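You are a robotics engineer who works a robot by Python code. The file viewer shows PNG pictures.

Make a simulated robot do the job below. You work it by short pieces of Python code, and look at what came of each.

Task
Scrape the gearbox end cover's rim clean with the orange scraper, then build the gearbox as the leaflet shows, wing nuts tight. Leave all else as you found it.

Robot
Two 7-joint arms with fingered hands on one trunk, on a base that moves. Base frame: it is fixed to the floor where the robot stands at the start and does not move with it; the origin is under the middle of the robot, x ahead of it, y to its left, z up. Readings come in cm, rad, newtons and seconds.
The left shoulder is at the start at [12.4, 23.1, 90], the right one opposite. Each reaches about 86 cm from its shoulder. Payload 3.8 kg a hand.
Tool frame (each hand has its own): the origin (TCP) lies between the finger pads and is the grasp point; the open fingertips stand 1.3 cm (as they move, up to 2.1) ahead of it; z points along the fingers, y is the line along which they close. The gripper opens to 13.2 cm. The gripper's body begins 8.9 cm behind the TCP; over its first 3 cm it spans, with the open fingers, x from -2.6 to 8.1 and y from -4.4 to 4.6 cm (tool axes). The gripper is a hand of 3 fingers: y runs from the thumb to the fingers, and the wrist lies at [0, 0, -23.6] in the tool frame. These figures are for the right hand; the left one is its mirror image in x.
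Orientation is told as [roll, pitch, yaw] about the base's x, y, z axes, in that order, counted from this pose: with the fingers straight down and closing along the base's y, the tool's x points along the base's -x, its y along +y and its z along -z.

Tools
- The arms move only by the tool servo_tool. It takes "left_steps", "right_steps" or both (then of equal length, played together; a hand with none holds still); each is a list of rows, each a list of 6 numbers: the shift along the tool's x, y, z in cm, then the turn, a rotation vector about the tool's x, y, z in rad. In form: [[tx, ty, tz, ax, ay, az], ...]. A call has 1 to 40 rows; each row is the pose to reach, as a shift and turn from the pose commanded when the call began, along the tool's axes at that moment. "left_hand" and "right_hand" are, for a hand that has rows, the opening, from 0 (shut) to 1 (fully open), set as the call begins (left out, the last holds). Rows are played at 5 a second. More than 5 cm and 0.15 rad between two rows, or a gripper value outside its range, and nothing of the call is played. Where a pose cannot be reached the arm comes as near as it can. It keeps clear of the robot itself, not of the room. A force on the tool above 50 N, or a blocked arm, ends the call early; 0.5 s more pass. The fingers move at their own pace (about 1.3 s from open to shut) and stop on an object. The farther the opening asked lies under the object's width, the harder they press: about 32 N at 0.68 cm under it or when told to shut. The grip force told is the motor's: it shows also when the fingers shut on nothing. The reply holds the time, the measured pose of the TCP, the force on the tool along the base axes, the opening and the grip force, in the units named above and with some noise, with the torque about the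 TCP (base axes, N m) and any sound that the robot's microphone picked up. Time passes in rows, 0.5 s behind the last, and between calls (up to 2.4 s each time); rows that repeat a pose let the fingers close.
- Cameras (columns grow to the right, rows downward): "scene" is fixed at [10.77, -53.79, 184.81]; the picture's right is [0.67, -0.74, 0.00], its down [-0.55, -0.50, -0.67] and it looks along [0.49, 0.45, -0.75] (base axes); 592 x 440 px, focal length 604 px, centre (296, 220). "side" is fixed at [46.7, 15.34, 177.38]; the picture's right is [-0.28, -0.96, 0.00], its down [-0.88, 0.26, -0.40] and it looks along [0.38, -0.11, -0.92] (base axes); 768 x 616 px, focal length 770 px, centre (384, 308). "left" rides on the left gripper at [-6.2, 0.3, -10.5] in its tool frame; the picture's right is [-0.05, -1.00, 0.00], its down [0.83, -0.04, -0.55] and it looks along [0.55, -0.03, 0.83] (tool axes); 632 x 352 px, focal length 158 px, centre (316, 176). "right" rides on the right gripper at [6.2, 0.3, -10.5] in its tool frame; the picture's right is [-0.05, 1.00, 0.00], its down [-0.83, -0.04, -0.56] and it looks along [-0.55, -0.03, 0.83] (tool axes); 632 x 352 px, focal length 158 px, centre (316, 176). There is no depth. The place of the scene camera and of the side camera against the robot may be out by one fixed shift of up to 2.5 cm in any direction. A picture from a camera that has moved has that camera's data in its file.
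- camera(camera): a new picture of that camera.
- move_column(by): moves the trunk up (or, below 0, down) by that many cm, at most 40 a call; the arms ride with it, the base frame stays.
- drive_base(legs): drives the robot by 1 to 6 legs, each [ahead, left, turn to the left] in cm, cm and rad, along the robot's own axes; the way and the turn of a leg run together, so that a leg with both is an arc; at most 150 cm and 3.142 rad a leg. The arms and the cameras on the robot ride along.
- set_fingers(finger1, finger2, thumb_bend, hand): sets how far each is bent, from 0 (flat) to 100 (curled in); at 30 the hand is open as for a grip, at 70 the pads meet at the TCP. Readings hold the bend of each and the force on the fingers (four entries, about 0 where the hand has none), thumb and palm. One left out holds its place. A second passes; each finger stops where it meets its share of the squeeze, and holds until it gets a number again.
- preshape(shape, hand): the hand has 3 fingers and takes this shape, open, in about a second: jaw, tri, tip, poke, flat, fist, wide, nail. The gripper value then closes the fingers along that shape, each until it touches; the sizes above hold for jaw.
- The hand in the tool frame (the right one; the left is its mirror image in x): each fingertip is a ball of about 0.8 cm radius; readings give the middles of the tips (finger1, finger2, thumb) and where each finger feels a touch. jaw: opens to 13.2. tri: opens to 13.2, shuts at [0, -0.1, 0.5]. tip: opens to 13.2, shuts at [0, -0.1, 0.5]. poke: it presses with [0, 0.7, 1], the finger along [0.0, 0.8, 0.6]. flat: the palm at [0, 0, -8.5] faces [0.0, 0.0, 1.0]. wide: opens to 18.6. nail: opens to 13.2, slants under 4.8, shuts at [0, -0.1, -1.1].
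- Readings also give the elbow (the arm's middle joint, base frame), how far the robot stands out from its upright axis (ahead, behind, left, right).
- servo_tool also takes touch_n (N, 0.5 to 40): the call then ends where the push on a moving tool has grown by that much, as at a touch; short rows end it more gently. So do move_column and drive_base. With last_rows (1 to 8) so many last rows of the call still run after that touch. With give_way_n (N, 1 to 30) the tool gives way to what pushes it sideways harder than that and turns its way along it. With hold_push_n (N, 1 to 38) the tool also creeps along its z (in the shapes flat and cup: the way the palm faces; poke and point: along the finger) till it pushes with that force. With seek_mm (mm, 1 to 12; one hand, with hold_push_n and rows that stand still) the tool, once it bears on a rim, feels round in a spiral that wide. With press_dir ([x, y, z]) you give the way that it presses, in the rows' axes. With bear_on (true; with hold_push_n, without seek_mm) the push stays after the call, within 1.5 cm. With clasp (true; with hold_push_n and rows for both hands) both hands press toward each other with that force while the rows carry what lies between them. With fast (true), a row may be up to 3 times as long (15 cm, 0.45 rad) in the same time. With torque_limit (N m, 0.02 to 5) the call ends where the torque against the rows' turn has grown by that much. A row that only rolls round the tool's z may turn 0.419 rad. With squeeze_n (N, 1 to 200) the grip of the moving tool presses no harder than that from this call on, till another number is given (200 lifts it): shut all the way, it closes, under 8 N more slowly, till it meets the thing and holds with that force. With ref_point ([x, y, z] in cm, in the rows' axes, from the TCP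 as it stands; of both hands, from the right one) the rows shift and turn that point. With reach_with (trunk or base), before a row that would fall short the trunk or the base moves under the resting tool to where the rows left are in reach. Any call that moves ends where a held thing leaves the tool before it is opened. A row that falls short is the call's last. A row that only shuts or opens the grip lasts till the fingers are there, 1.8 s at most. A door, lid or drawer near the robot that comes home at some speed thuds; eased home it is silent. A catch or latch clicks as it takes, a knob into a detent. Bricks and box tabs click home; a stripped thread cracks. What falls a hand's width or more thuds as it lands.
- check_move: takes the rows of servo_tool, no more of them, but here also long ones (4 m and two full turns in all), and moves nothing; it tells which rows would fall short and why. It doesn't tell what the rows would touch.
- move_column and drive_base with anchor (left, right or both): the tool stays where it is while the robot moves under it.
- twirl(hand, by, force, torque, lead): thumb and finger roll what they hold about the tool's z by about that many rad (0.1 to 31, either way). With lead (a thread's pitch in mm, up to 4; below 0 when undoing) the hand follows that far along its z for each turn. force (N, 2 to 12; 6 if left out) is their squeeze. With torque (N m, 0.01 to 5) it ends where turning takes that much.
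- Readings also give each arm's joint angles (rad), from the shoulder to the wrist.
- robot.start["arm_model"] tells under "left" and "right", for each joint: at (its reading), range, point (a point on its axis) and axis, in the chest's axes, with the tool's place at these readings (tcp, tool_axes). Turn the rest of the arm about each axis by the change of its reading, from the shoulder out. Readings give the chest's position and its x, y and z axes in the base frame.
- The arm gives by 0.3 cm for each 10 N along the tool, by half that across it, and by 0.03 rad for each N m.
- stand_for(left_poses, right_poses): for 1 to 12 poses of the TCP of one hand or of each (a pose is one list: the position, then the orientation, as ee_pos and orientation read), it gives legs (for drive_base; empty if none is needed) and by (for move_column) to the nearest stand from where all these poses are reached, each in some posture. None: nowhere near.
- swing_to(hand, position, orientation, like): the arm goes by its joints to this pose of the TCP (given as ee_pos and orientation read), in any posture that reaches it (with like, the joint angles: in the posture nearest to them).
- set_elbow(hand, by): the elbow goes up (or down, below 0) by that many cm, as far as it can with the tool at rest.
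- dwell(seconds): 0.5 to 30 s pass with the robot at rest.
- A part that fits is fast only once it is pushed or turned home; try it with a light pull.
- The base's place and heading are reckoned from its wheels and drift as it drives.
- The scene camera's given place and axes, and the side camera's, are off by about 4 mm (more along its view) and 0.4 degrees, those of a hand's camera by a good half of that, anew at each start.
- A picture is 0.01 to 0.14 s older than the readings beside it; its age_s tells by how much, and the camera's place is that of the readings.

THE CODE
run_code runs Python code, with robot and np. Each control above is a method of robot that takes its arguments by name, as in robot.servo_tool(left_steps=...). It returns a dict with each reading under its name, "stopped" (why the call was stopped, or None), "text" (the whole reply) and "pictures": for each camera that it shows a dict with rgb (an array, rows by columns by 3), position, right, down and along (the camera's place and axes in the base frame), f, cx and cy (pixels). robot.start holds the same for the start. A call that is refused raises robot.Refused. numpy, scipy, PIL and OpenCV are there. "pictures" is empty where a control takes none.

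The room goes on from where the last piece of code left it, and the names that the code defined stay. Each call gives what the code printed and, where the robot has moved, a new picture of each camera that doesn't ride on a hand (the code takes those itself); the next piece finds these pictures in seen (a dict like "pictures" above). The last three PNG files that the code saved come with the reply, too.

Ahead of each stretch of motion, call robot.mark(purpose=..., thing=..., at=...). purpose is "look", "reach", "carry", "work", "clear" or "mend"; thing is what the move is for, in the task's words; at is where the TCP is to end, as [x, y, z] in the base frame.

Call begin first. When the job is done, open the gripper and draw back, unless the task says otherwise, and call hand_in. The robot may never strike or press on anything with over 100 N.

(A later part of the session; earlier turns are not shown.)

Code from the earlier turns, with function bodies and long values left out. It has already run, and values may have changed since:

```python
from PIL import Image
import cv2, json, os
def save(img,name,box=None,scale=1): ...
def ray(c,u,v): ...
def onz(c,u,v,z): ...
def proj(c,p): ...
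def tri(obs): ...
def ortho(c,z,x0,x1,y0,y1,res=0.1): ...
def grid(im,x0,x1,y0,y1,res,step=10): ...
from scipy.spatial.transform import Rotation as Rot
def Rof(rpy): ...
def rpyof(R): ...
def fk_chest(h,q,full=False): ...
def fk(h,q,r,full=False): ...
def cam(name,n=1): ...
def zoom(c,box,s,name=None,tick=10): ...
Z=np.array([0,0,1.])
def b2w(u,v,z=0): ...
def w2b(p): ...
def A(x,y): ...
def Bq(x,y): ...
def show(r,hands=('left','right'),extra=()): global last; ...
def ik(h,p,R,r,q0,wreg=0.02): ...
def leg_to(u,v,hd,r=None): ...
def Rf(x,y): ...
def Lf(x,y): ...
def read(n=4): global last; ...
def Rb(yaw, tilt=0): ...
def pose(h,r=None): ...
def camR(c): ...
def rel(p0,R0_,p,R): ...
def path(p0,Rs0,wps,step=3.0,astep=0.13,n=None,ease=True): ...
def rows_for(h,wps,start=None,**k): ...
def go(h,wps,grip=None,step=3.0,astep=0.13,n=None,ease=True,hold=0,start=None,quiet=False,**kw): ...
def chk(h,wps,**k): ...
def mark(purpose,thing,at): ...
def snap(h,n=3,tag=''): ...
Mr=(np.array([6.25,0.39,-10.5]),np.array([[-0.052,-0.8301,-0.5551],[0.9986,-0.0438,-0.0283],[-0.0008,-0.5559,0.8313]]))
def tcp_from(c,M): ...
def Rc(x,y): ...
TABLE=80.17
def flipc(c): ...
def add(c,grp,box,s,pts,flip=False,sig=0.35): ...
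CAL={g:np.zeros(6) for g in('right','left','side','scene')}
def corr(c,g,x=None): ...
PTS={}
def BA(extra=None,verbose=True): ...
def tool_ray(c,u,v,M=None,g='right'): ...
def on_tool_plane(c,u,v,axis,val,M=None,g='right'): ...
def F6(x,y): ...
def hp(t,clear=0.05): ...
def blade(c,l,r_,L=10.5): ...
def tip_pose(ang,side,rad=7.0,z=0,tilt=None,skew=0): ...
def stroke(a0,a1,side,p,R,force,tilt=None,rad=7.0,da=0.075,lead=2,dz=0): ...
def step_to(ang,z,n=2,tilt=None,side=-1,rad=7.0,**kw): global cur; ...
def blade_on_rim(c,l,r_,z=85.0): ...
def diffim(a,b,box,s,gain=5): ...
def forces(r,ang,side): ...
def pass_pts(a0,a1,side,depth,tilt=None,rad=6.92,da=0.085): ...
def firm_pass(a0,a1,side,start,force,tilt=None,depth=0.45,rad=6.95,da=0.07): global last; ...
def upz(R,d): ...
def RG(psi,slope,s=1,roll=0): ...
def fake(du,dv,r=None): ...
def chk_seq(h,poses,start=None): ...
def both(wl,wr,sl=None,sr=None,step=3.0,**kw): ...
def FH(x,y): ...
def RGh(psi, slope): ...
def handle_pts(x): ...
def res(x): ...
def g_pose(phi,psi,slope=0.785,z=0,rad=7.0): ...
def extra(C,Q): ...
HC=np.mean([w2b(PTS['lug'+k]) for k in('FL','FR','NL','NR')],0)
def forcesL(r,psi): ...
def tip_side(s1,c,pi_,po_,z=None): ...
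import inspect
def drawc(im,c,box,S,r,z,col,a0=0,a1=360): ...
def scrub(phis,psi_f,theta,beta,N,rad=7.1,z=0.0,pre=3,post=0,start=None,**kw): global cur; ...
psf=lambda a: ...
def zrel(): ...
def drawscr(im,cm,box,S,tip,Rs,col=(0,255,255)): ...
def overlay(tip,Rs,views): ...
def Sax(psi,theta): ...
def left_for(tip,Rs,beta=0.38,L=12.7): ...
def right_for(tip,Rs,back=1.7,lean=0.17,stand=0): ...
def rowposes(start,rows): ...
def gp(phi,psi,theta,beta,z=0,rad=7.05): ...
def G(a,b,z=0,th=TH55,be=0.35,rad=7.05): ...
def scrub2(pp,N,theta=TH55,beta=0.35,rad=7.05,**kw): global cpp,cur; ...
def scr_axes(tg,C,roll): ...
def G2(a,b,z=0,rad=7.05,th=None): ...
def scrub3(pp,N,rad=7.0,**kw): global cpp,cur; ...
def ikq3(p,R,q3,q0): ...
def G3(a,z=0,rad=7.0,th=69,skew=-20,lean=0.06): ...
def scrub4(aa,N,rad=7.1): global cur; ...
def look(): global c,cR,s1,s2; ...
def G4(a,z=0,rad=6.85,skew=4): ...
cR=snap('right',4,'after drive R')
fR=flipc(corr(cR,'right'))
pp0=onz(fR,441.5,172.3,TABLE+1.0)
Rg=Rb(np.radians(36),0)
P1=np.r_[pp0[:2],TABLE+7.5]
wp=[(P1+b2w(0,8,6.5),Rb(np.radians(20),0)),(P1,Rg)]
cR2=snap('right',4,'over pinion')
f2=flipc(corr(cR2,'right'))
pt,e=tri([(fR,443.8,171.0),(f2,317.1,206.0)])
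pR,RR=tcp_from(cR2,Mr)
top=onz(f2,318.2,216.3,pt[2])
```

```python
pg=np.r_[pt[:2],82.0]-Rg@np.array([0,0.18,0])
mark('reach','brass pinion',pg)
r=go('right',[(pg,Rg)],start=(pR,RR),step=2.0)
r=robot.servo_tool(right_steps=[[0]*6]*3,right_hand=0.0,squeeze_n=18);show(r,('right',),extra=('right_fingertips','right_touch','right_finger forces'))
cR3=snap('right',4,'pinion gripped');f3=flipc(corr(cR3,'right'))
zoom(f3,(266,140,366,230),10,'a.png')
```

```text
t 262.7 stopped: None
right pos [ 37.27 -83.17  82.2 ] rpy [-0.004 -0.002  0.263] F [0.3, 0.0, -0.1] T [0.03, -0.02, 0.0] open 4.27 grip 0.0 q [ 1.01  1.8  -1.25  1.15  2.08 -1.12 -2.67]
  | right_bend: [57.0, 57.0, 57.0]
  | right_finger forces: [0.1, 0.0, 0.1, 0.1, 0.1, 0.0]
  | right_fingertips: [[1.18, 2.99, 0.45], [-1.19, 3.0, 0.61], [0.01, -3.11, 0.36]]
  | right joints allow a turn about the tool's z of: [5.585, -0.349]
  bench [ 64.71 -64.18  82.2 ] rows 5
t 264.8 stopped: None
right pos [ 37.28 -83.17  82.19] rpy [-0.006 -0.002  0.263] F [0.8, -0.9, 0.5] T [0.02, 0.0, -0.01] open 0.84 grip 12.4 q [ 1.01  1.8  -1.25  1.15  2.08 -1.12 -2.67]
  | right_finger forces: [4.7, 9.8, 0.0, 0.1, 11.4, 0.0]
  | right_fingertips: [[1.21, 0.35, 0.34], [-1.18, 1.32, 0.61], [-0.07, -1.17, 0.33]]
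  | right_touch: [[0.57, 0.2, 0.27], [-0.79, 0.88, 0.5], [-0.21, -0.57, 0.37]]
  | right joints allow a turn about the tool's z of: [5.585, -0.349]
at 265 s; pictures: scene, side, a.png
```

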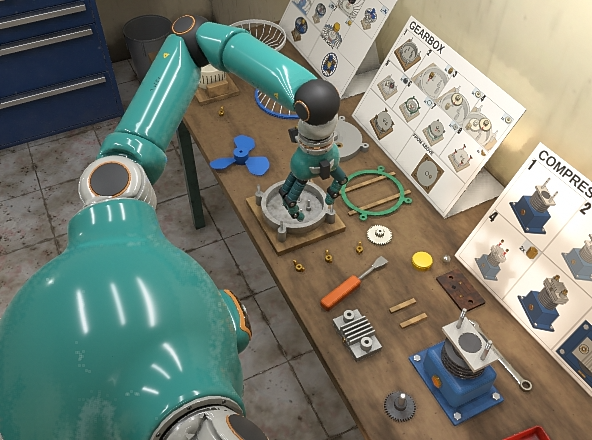

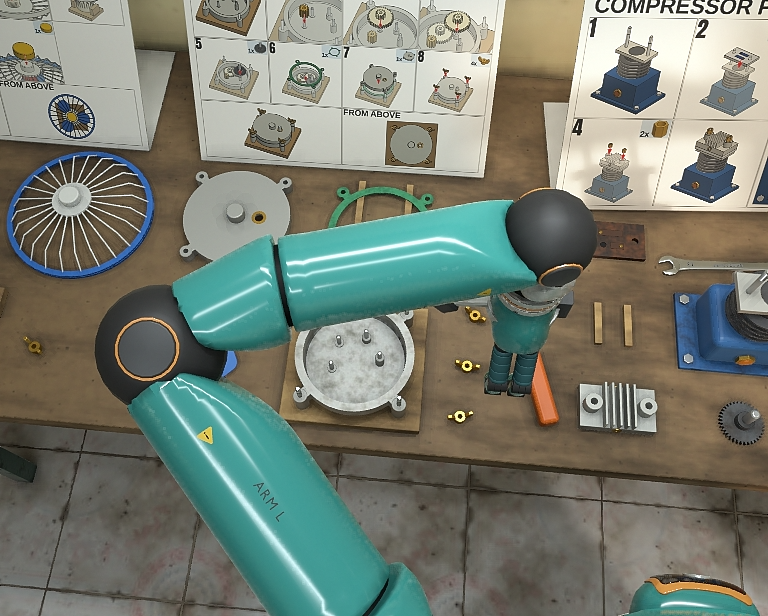

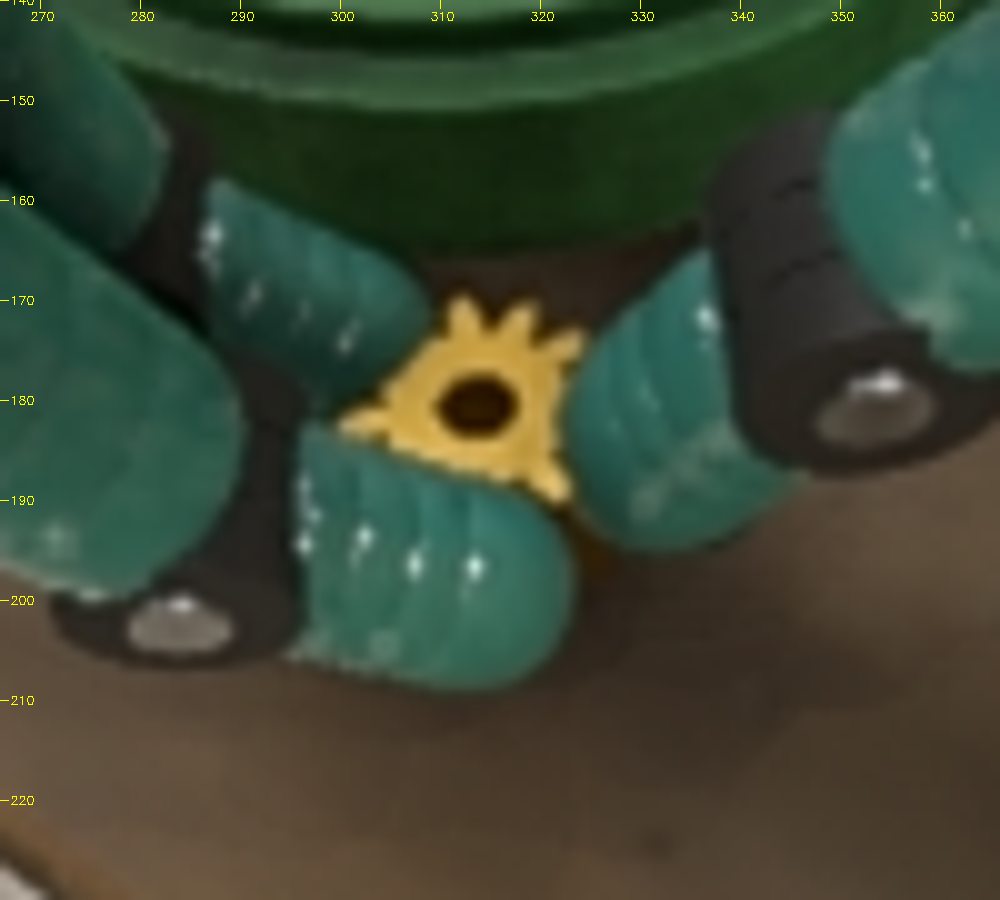

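```python
pR,RR=tcp_from(cR3,Mr);Rp=Rb(np.radians(-68),0)
wp=[(pR+Z*3,RR),(pR+Z*10+b2w(-1,4,0),Rb(np.radians(22),0)),(b2w(63,-38,98),Rb(np.radians(-20),0)),(b2w(66,-8,97),Rp)]
chk('right',wp,step=4)
mark('carry','brass pinion',wp[-1][0])
r=go('right',wp,start=(pR,RR),step=4)
cR4=snap('right',4,'pinion lifted');f4=flipc(corr(cR4,'right'))
zoom(f4,(266,140,366,230),10,'a.png')
print(r['right_touch'])
```

```text
every row is in reach
right fingertips at the last pose, as now bent (base frame): [[59.2, -30.2, 96.6], [60.2, -32.6, 96.3], [57.7, -31.4, 96.6]]
t 269.3 stopped: None
right pos [ 58.77 -31.24  96.98] rpy [-0.003  0.002 -1.563] F [0.1, -0.1, 0.4] T [0.02, -0.01, -0.03] open 0.61 grip 12.4 q [ 1.69  1.09 -0.95  2.19  1.74 -1.75  1.12]
  | right_bend: [72.0, 67.0, 68.0]
  | right_finger forces: [2.6, 11.3, 0.1, 0.0, 9.8, 0.0]
  | right_fingertips: [[1.21, 0.19, 0.43], [-1.18, 1.26, 0.44], [0.0, -1.05, 0.24]]
  | right joints allow a turn about the tool's z of: [1.92, -4.014]
  bench [66.08 -7.99 96.98] rows 19
[[0.49, 0.32, 0.43], [-1.07, 0.88, 0.45], [-0.4, -0.46, 0.35]]
at 269 s; pictures: scene, side, a.png
```

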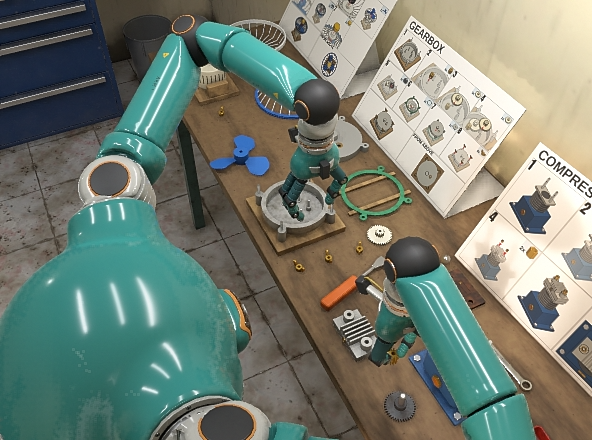

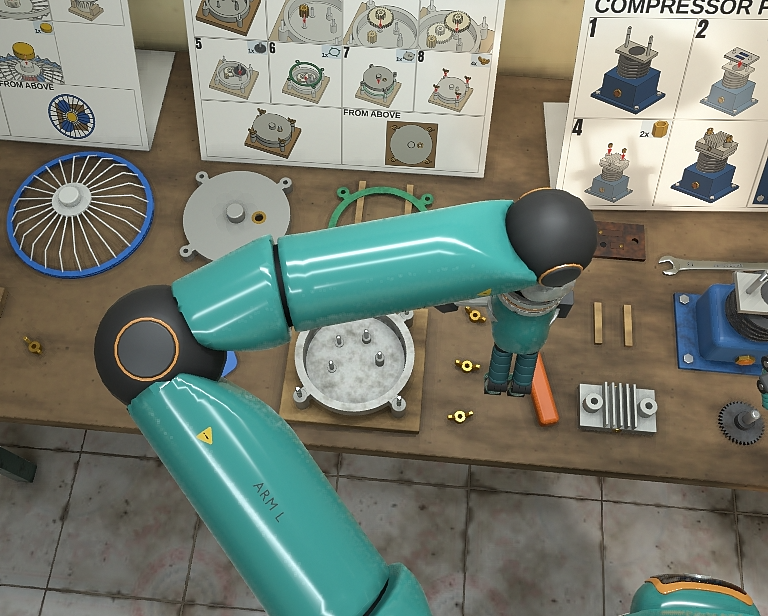

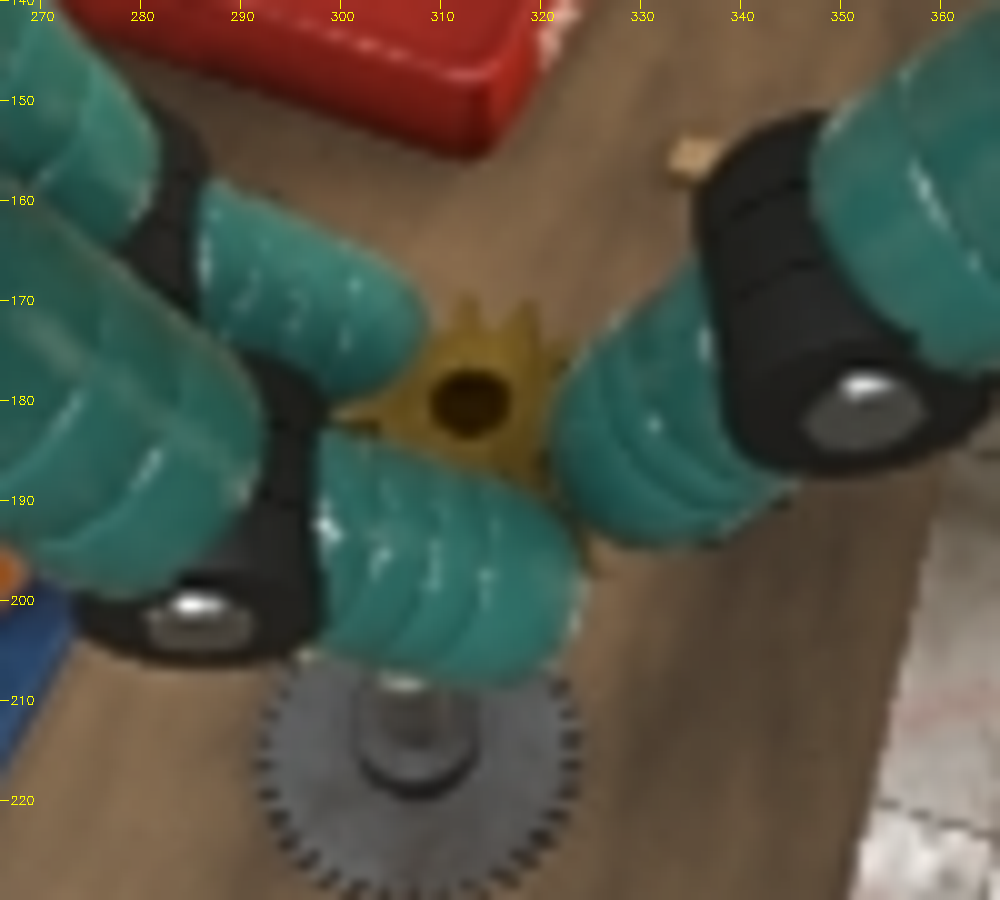

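```python
mark('carry','brass pinion',b2w(70,39,97))
r=robot.drive_base(legs=[[4,47,0]]);show(r,extra=('robot x','stands'))
cR=snap('right',4,'back R');cL=snap('left',4,'back L');s1=cam('side',4);s2=cam('scene',4)
Image.fromarray(flipc(cR)['rgb']).resize((1580,880),Image.BICUBIC).save('a.png')
Image.fromarray(cL['rgb']).resize((1580,880),Image.BICUBIC).save('b.png')
print({k:w2b(v).round(2).tolist() for k,v in PTS.items()}); print(CAL)
```

```text
t 274.1 stopped: None
left pos [ 91.7   39.   102.14] rpy [0.    0.    1.211] F [0.2, 0.1, -0.6] T [0.02, 0.01, -0.03] open 5.03 grip 0.0 q [ 2.06  1.3  -1.29  2.12 -1.2   1.59  1.29]
right pos [79.22 11.04 96.88] rpy [ 0.     0.001 -1.551] F [0.2, 0.3, -0.2] T [0.01, 0.0, -0.01] open 0.62 grip 12.4 q [ 1.69  1.09 -0.95  2.19  1.74 -1.75  1.12]
  | robot x, y, heading: [48.08, 36.75, -0.36]
  | stands out: [46.9, 28.0, 51.6, 49.3]
{'bdFR': [80.67, 30.27, 81.73], 'bdNL': [63.97, 48.33, 81.65], 'bdNR': [63.8, 30.51, 81.74], 'covh': [92.82, 54.92, 81.85], 'cvFR': [98.98, 52.02, 81.84], 'cvNL': [86.75, 64.33, 81.66], 'cvNR': [86.71, 52.08, 81.76], 'gapF': [79.33, 39.29, 85.1], 'gapL': [72.39, 46.44, 84.94], 'gapN': [65.24, 39.5, 84.96], 'gapR': [72.27, 32.33, 84.99], 'gearW': [86.75, 25.58, 82.06], 'gkFL': [98.62, 43.65, 80.96], 'gkFR': [98.45, 31.38, 80.98], 'gkNL': [86.14, 43.74, 81.21], 'gkNR': [86.04, 31.53, 81.16], 'lugFL': [78.49, 45.37, 84.9], 'lugFR': [78.34, 33.11, 85.01], 'lugNL': [66.21, 45.52, 84.95], 'lugNR': [66.07, 33.3, 85.05], 'pin1': [70.92, 42.2, 84.72], 'pin2': [74.49, 41.62, 84.59], 'pin3': [75.23, 38.11, 85.5], 'pin4': [72.23, 36.14, 85.82], 'sh1': [70.94, 42.19, 82.62], 'sh2': [74.53, 41.63, 82.59], 'sh3': [75.22, 38.13, 83.55], 'sh4': [72.2, 36.12, 84.42], 'studFL': [78.48, 45.42, 87.66], 'studFR': [78.39,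 33.15, 87.75], 'studNL': [66.17, 45.61, 87.7], 'studNR': [66.01, 33.32, 87.75], 'wing1': [66.28, 25.43, 81.14], 'wing2': [73.18, 24.73, 81.23], 'wing3': [80.5, 23.91, 81.18], 'cvFL': [99.16, 64.41, 81.46]}
{'right': array([ 0.22, -0.33,  0.26, -0.  , -0.01,  0.01]), 'left': array([ 0.1 ,  0.04, -0.05, -0.  , -0.01,  0.  ]), 'side': array([-2.55,  0.39,  1.12,  0.01,  0.01,  0.  ]), 'scene': array([-1.11, -2.06,  1.24, -0.01,  0.01, -0.  ])}
at 274 s; pictures: scene, side, a.png, b.png
```

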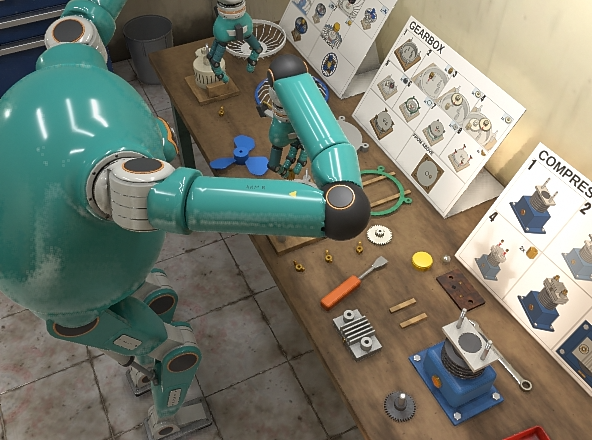

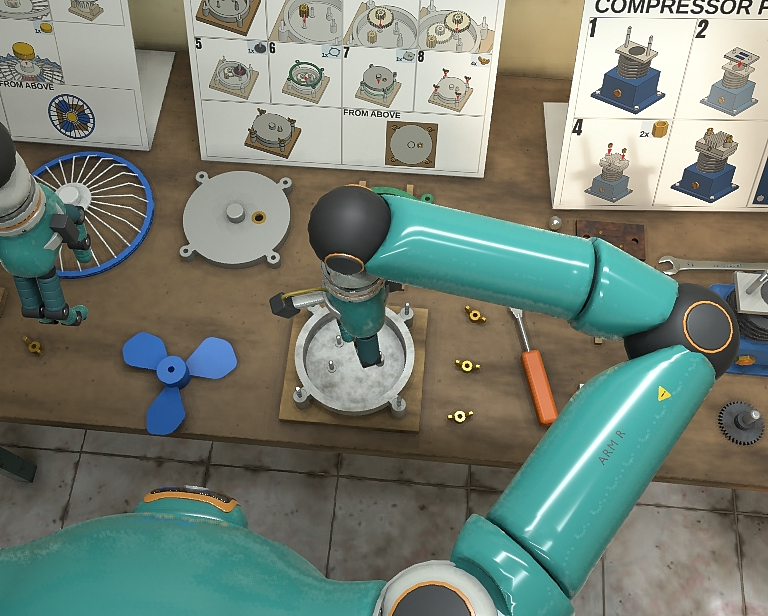

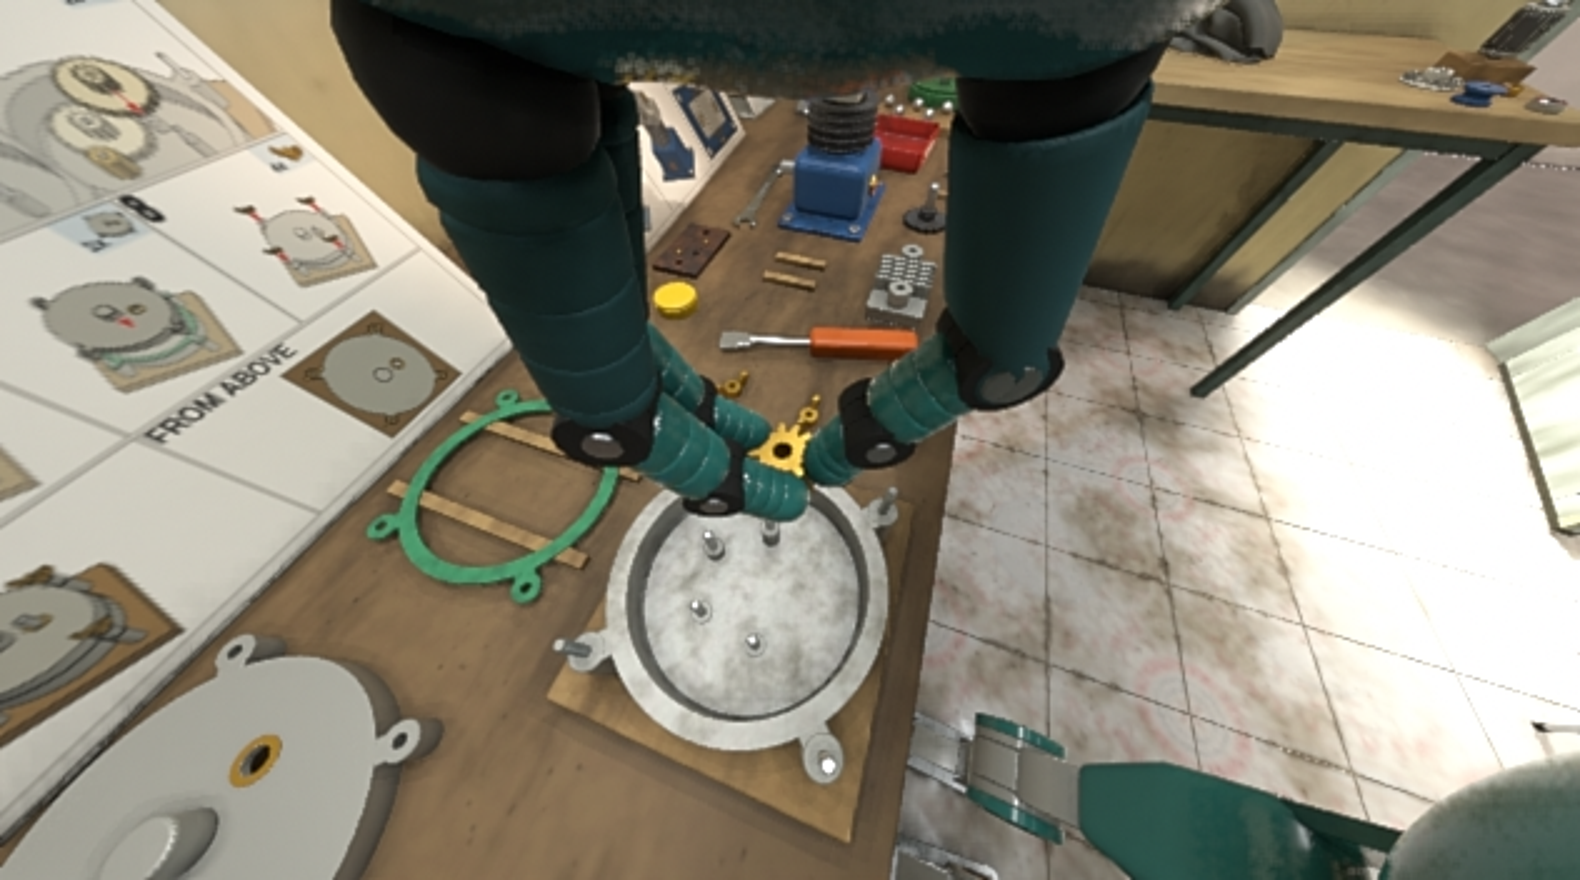

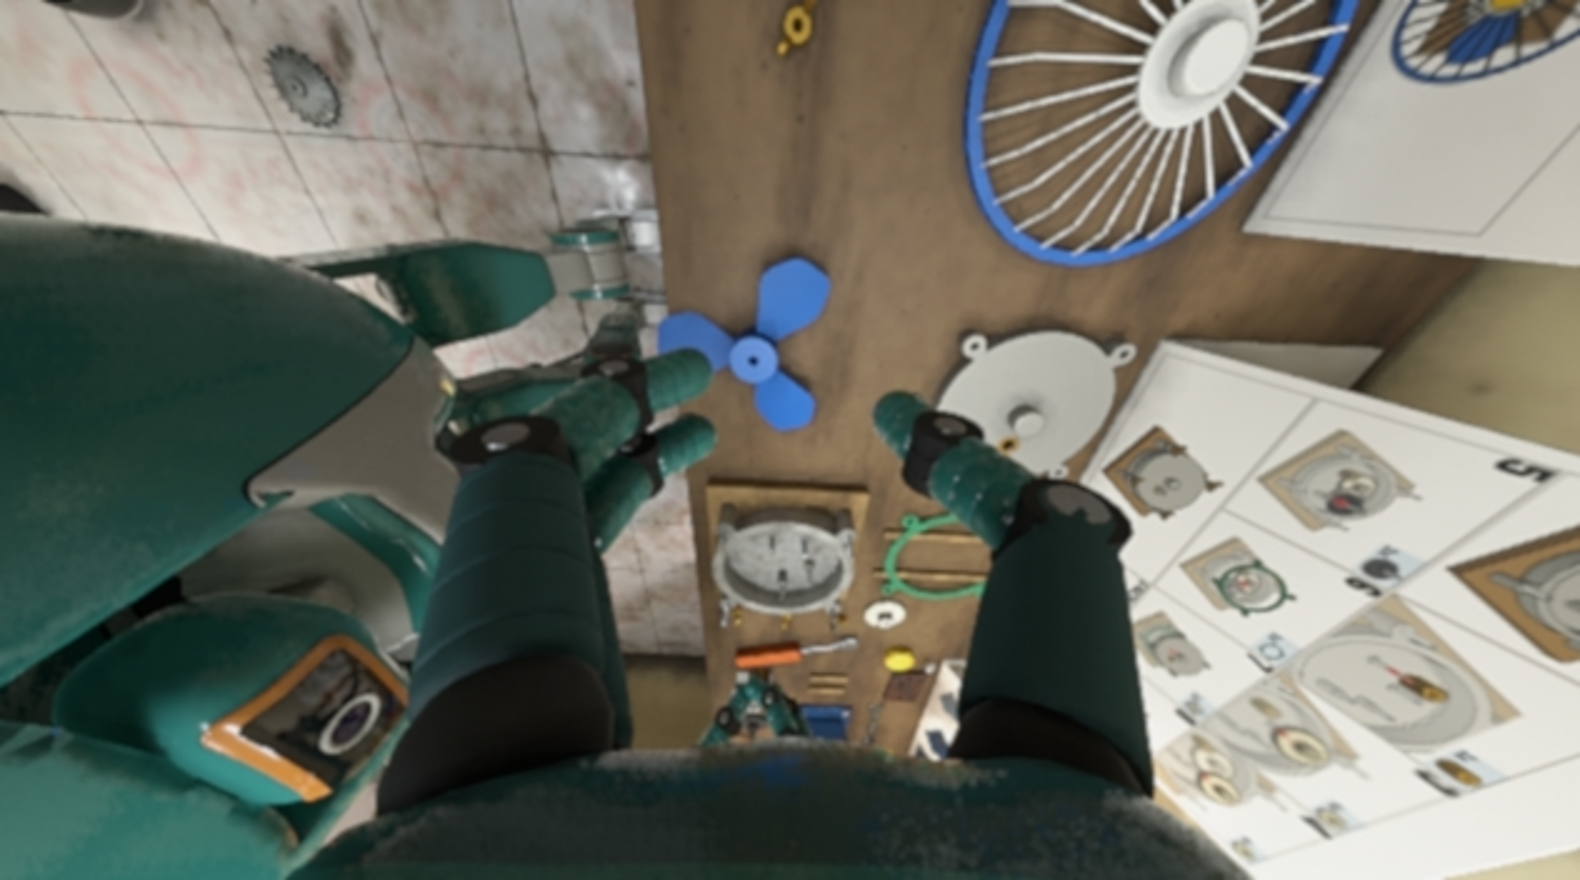

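```python
fR=flipc(corr(cR,'right'))
box=(210,180,380,345);im=zoom(fR,box,7)
for k,p in PTS.items():
    q=proj(fR,p);cv2.circle(im,(int((q[0]-box[0])*7),int((q[1]-box[1])*7)),2,(255,0,0),-1);cv2.putText(im,k,(int((q[0]-box[0])*7)+4,int((q[1]-box[1])*7)),0,0.4,(0,255,255),1)
Image.fromarray(im).save('a.png')
zoom(fR,(70,140,240,330),6,'b.png')
zoom(cL,(270,120,470,260),6,'c.png')
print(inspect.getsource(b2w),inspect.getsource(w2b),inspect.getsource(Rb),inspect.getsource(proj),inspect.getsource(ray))
```

```text
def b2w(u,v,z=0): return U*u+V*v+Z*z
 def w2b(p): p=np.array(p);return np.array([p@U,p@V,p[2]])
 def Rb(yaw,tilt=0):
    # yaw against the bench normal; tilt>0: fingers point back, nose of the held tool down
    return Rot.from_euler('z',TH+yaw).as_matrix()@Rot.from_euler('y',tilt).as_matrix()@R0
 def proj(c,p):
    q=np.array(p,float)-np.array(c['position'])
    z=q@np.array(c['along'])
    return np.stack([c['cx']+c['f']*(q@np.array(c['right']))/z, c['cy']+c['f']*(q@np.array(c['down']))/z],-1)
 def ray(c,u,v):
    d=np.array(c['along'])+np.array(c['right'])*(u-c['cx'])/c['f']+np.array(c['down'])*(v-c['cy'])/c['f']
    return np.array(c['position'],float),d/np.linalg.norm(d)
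at 274 s; pictures: a.png, b.png, c.png
```

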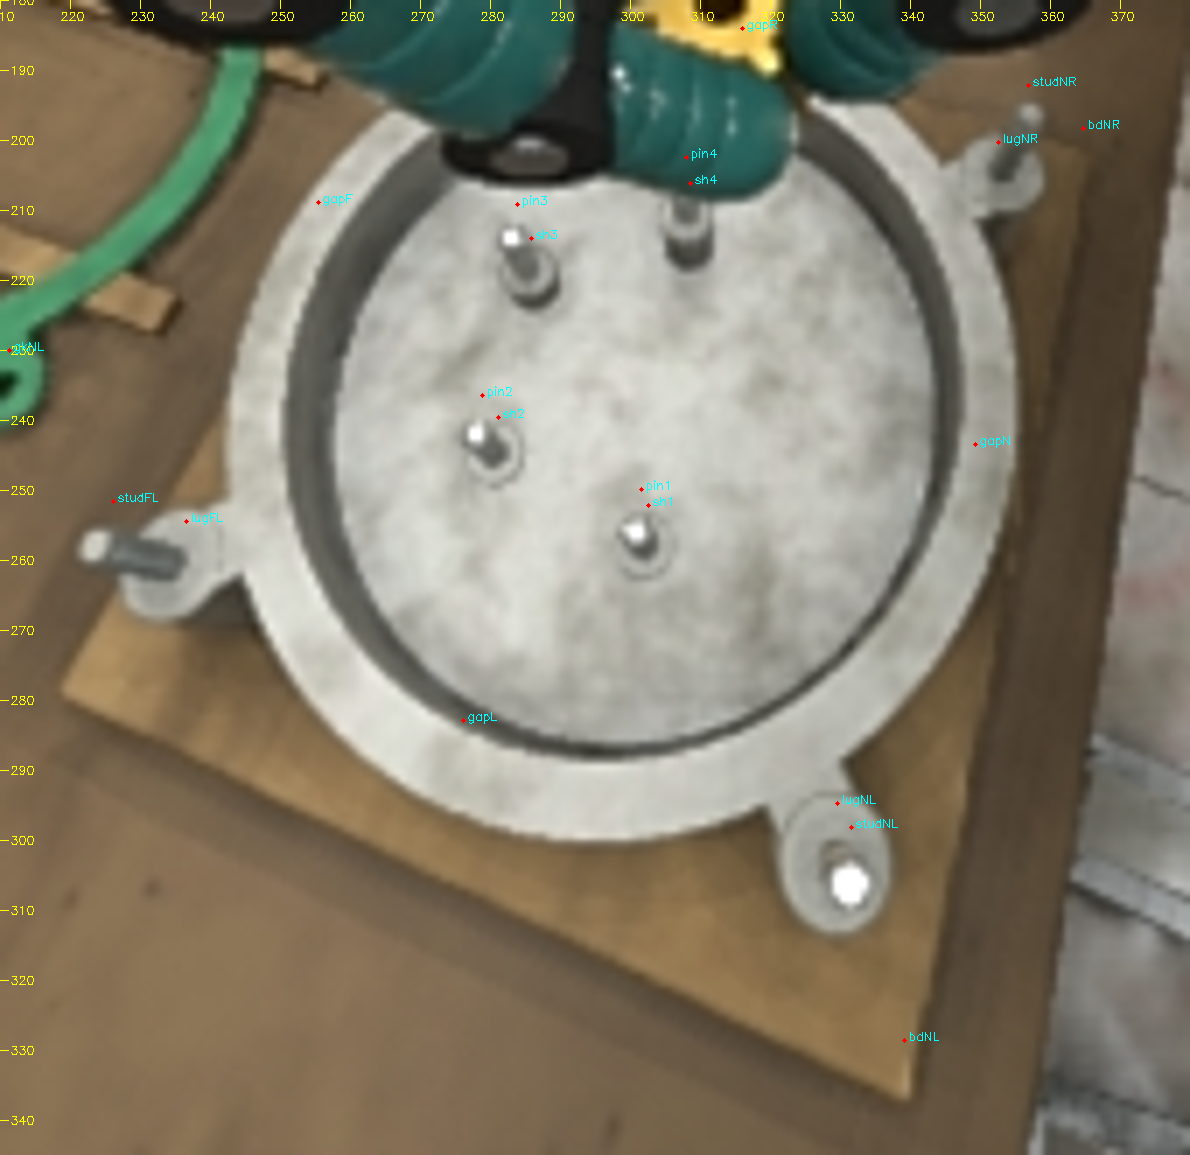

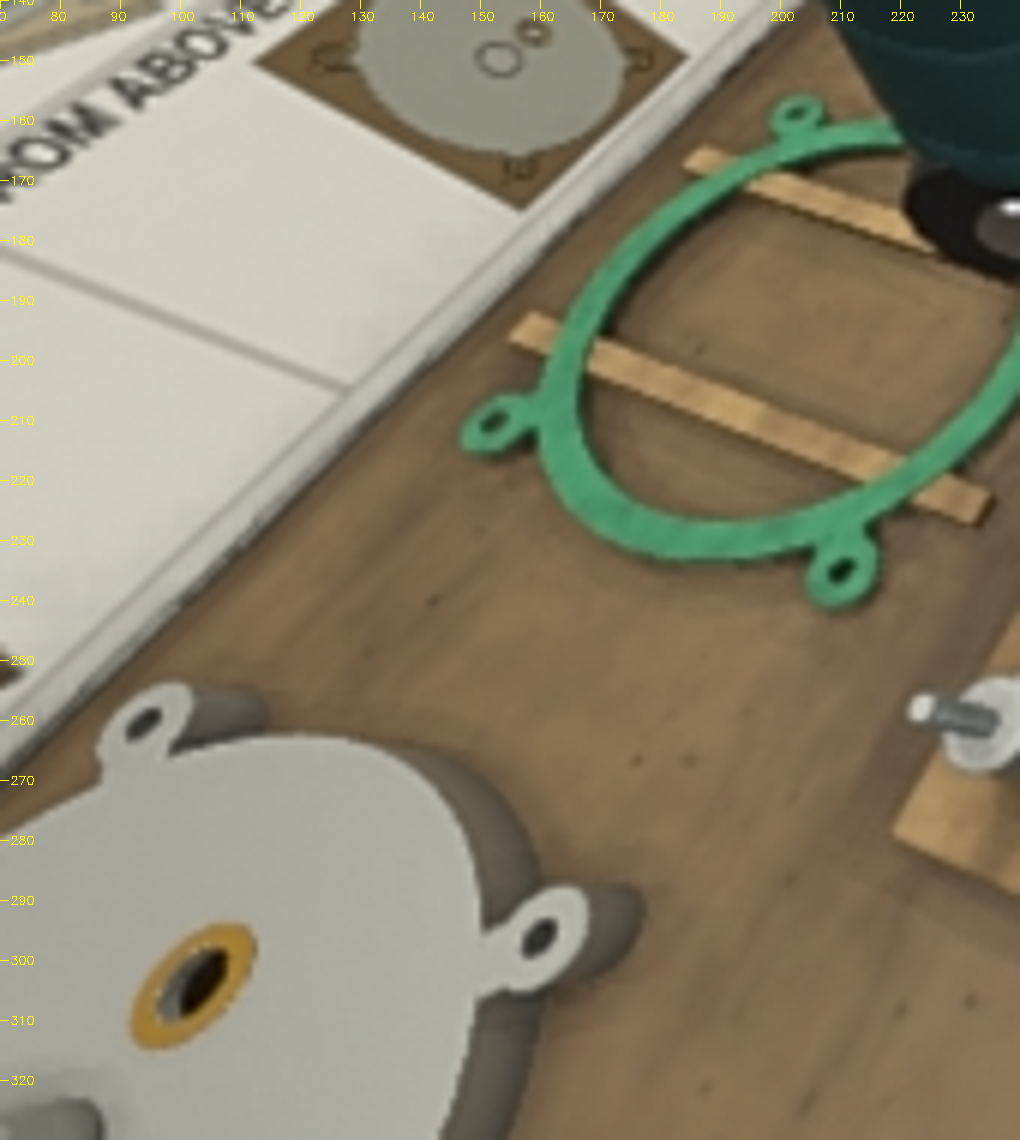

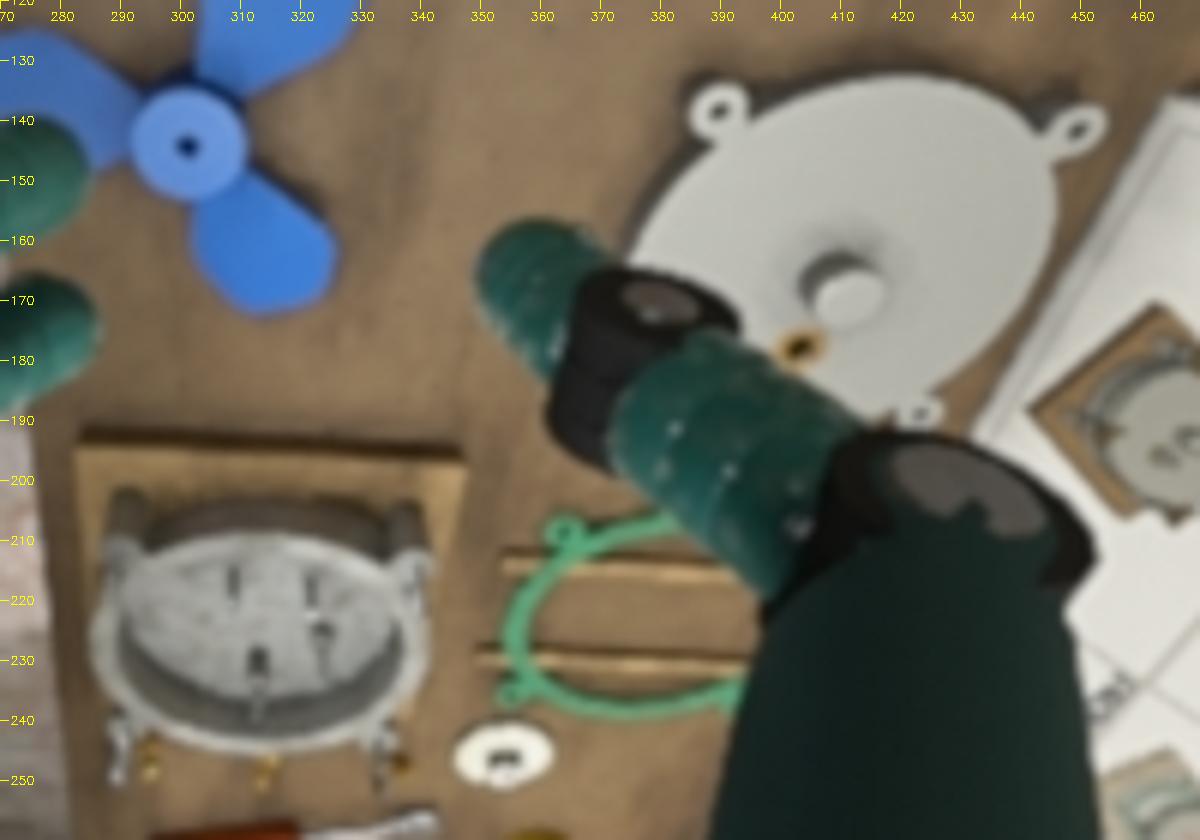

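```python
print(CAL)
print({k:np.round(w2b(v),2).tolist() for k,v in PTS.items()})
print(HC)
```

```text
{'right': array([ 0.22, -0.33,  0.26, -0.  , -0.01,  0.01]), 'left': array([ 0.1 ,  0.04, -0.05, -0.  , -0.01,  0.  ]), 'side': array([-2.55,  0.39,  1.12,  0.01,  0.01,  0.  ]), 'scene': array([-1.11, -2.06,  1.24, -0.01,  0.01, -0.  ])}
{'bdFR': [80.67, 30.27, 81.73], 'bdNL': [63.97, 48.33, 81.65], 'bdNR': [63.8, 30.51, 81.74], 'covh': [92.82, 54.92, 81.85], 'cvFR': [98.98, 52.02, 81.84], 'cvNL': [86.75, 64.33, 81.66], 'cvNR': [86.71, 52.08, 81.76], 'gapF': [79.33, 39.29, 85.1], 'gapL': [72.39, 46.44, 84.94], 'gapN': [65.24, 39.5, 84.96], 'gapR': [72.27, 32.33, 84.99], 'gearW': [86.75, 25.58, 82.06], 'gkFL': [98.62, 43.65, 80.96], 'gkFR': [98.45, 31.38, 80.98], 'gkNL': [86.14, 43.74, 81.21], 'gkNR': [86.04, 31.53, 81.16], 'lugFL': [78.49, 45.37, 84.9], 'lugFR': [78.34, 33.11, 85.01], 'lugNL': [66.21, 45.52, 84.95], 'lugNR': [66.07, 33.3, 85.05], 'pin1': [70.92, 42.2, 84.72], 'pin2': [74.49, 41.62, 84.59], 'pin3': [75.23, 38.11, 85.5], 'pin4': [72.23, 36.14, 85.82], 'sh1': [70.94, 42.19, 82.62], 'sh2': [74.53, 41.63, 82.59], 'sh3': [75.22, 38.13, 83.55], 'sh4': [72.2, 36.12, 84.42], 'studFL': [78.48, 45.42, 87.66], 'studFR': [78.39, 33.15, 87.75], 'studNL': [66.17, 45.61, 87.7], 'studNR': [66.01, 33.32, 87.75], 'wing1': [66.28, 25.43, 81.14], 'wing2': [73.18, 24.73, 81.23], 'wing3': [80.5, 23.91, 81.18], 'cvFL': [99.16, 64.41, 81.46]}
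[72.28 39.33 84.98]
at 274 s; pictures: none, as the robot has not moved
```

```python
from scipy.optimize import least_squares
pkR=dict(pin1=(300.8,255.9),sh1=(301.5,257.8),pin2=(278,242),sh2=(280.3,244.6),pin3=(283,214),sh3=(285.3,218.8),studFL=(223.6,258.1),lugFL=(233.7,260.3),studNL=(331.4,306.4),lugNL=(329.2,303.2),studNR=(357.1,196.4),lugNR=(352.6,205),bdNL=(339.8,337.3),gkNL=(210.3,235),gkFL=(152.4,210.5),gkFR=(203,158.7),cvFR=(94.2,260.3),cvNR=(160,296.2),covh=(102.2,304.2))
pkL=dict(cvNL=(390,138.5),cvFL=(449.7,141.7),cvFR=(423.5,188.8),covh=(403.5,177.8),gkNL=(364.2,208.7),gkNR=(355.3,235.5),gearW=(354,246))
PTS0={k:np.array(v).copy() for k,v in PTS.items()}
C0=b2w(*HC)
def drift(x,p):
    return Rot.from_euler('z',x[3]).apply(np.array(p)-C0)+C0+b2w(x[0],x[1],x[2])
cLc=corr(cL,'left')
def res(x,useR=True,useL=True):
    r=[]
    if useR:
        for k,q in pkR.items(): r+=list(proj(fR,drift(x,PTS0[k]))-q)
    if useL:
        for k,q in pkL.items(): r+=list(proj(cLc,drift(x,PTS0[k]))-q)
    r.append(x[2]/0.1)
    return np.array(r)
for a,b in [(1,1),(1,0),(0,1)]:
    s=least_squares(res,np.zeros(4),args=(a,b),loss='soft_l1');print(a,b,np.round(s.x,3),np.sqrt(np.mean(s.fun**2)))
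    print(np.round(s.fun,1))
print(w2b(fR['position']),w2b(cLc['position']))
zoom(fR,(180,120,440,352),4,'a.png')
zoom(cLc,(200,100,480,330),4,'b.png')
```

```text
1 1 [-0.18  0.67 -0.05 -0.  ] 0.674972444414337
[ 0.1 -0.   0.5 -0.  -0.1 -0.1  0.1  0.1  0.1 -0.1  0.  -0.2  0.4  0.2  1.2  0.2 -0.1  1.   0.  -0.4  0.2  0.7  0.4 -0.1 -0.8 -0.4 -0.6 -0.6 -0.7 -0.5 -1.
  0.1 -1.3 -0.3 -0.4 -0.6  0.  -1.5 -0.1 -1.  -0.3 -1.7 -0.2 -0.2 -0.5 -0.1 -0.5 -0.3 -0.4 -0.1  0.1  2.7 -0.5]
1 0 [-0.18  0.67 -0.07 -0.  ] 0.5459402143624322
[ 0.2  0.   0.5 -0.  -0.  -0.   0.1  0.2  0.1 -0.   0.  -0.2  0.6  0.4  1.3  0.3  0.1  0.9  0.1 -0.5  0.1  0.7  0.3 -0.2 -0.7 -0.5 -0.6 -0.5 -0.8 -0.2 -1.1
  0.3 -1.3  0.  -0.3 -0.4  0.1 -1.2 -0.7]
0 1 [-0.09  0.57 -0.04 -0.01] 0.8314626283795277
[ 0.4 -0.3 -0.  -0.9  0.   0.3 -0.2  0.5 -0.3  0.1 -0.3  0.2  0.2  2.9 -0.4]
[ 68.11  44.8  107.09] [ 71.32  75.59 112.45]
at 274 s; pictures: a.png, b.png
```

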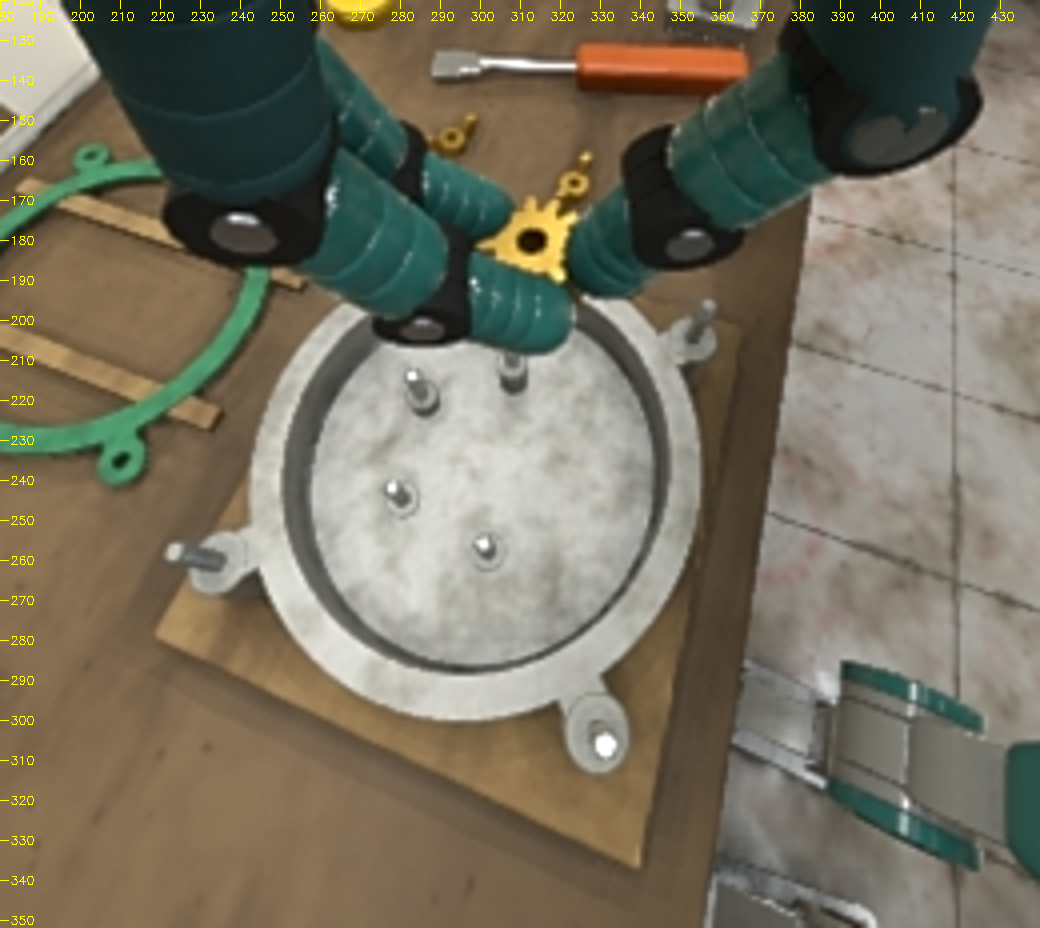

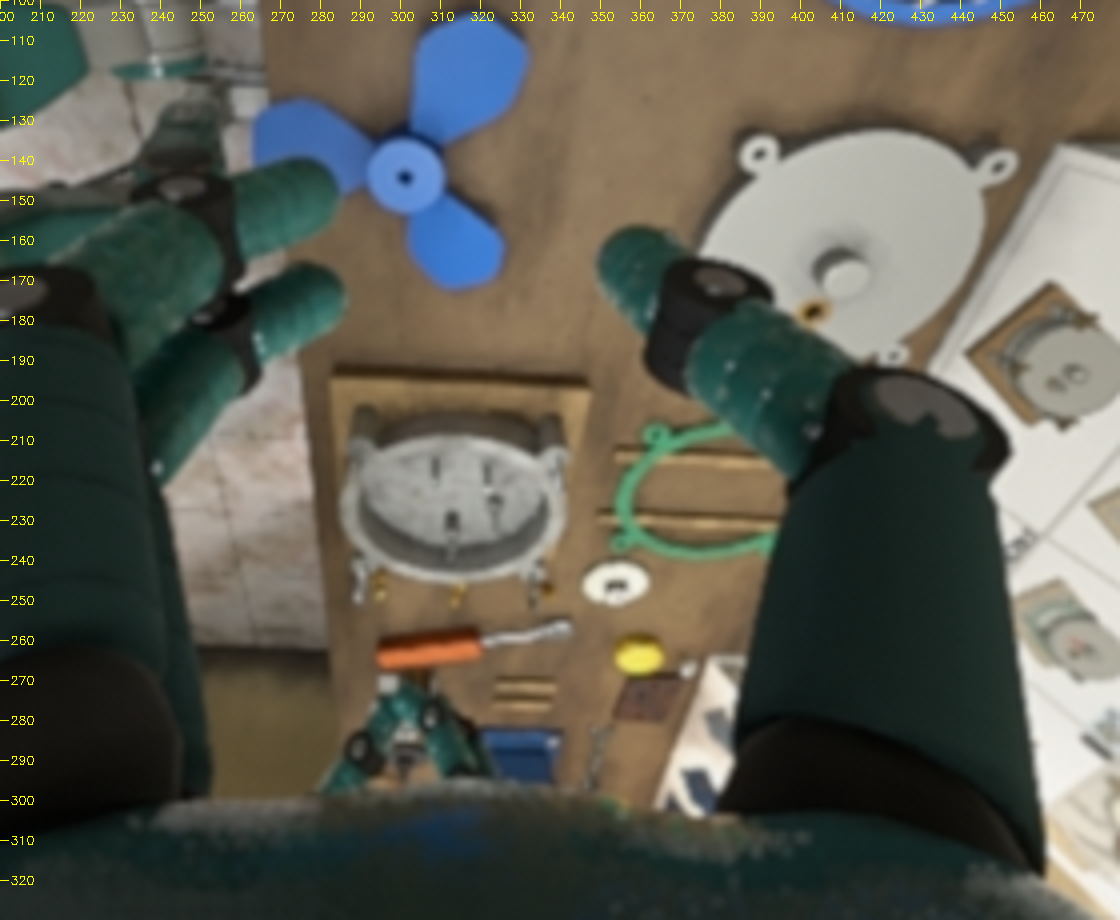

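```python
s=least_squares(res,np.zeros(4),args=(1,1),loss='soft_l1');DR=s.x.copy();DR[2]=0;print(DR,DR[3])
PTS={k:drift(DR,v) for k,v in PTS0.items()}
HC0=HC.copy();HC=w2b(drift(DR,C0))
def fixcam(c,g):
    d=corr(c,g);Rz=Rot.from_euler('z',DR[3])
    d['position']=drift(DR,d['position'])
    for k in('right','down','along'): d[k]=Rz.apply(d[k])
    return d
cs=fixcam(cam('side',4),'side');cc=fixcam(cam('scene',4),'scene')
cR=snap('right',4);fR=flipc(corr(cR,'right'));cL=snap('left',4);cLc=corr(cL,'left')
p,R=tcp_from(cR,Mr);print(p,w2b(p),pose('right')[0])
pp=p+R@[-0.3,0.3,1]
for c in(cs,cc,cLc,fR):print(proj(c,pp),proj(c,PTS['pin1']))
q=proj(cs,pp).astype(int);a=zoom(cs,(q[0]-50,q[1]-50,q[0]+50,q[1]+50),6)
q=proj(cc,pp).astype(int);b=zoom(cc,(q[0]-50,q[1]-50,q[0]+50,q[1]+50),6)
q=proj(cLc,pp).astype(int);c_=zoom(cLc,(q[0]-25,q[1]-25,q[0]+25,q[1]+25),12)
q=proj(fR,pp).astype(int);d_=zoom(fR,(q[0]-25,q[1]-25,q[0]+25,q[1]+25),12)
Image.fromarray(np.vstack([np.hstack([a,b]),np.hstack([c_,d_])])).save('a.png')
```

```text
[-0.18  0.67  0.   -0.  ] -0.002922494489950398
[79.16 10.93 96.97] [69.92 38.69 96.97] [79.22 11.04 96.88]
[363.81 334.45] [331.17 362.49]
[290.84 174.74] [283.89 197.46]
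[303.18 274.25] [308.05 220.07]
[314.9  183.71] [300.92 255.83]
at 274 s; pictures: a.png
```

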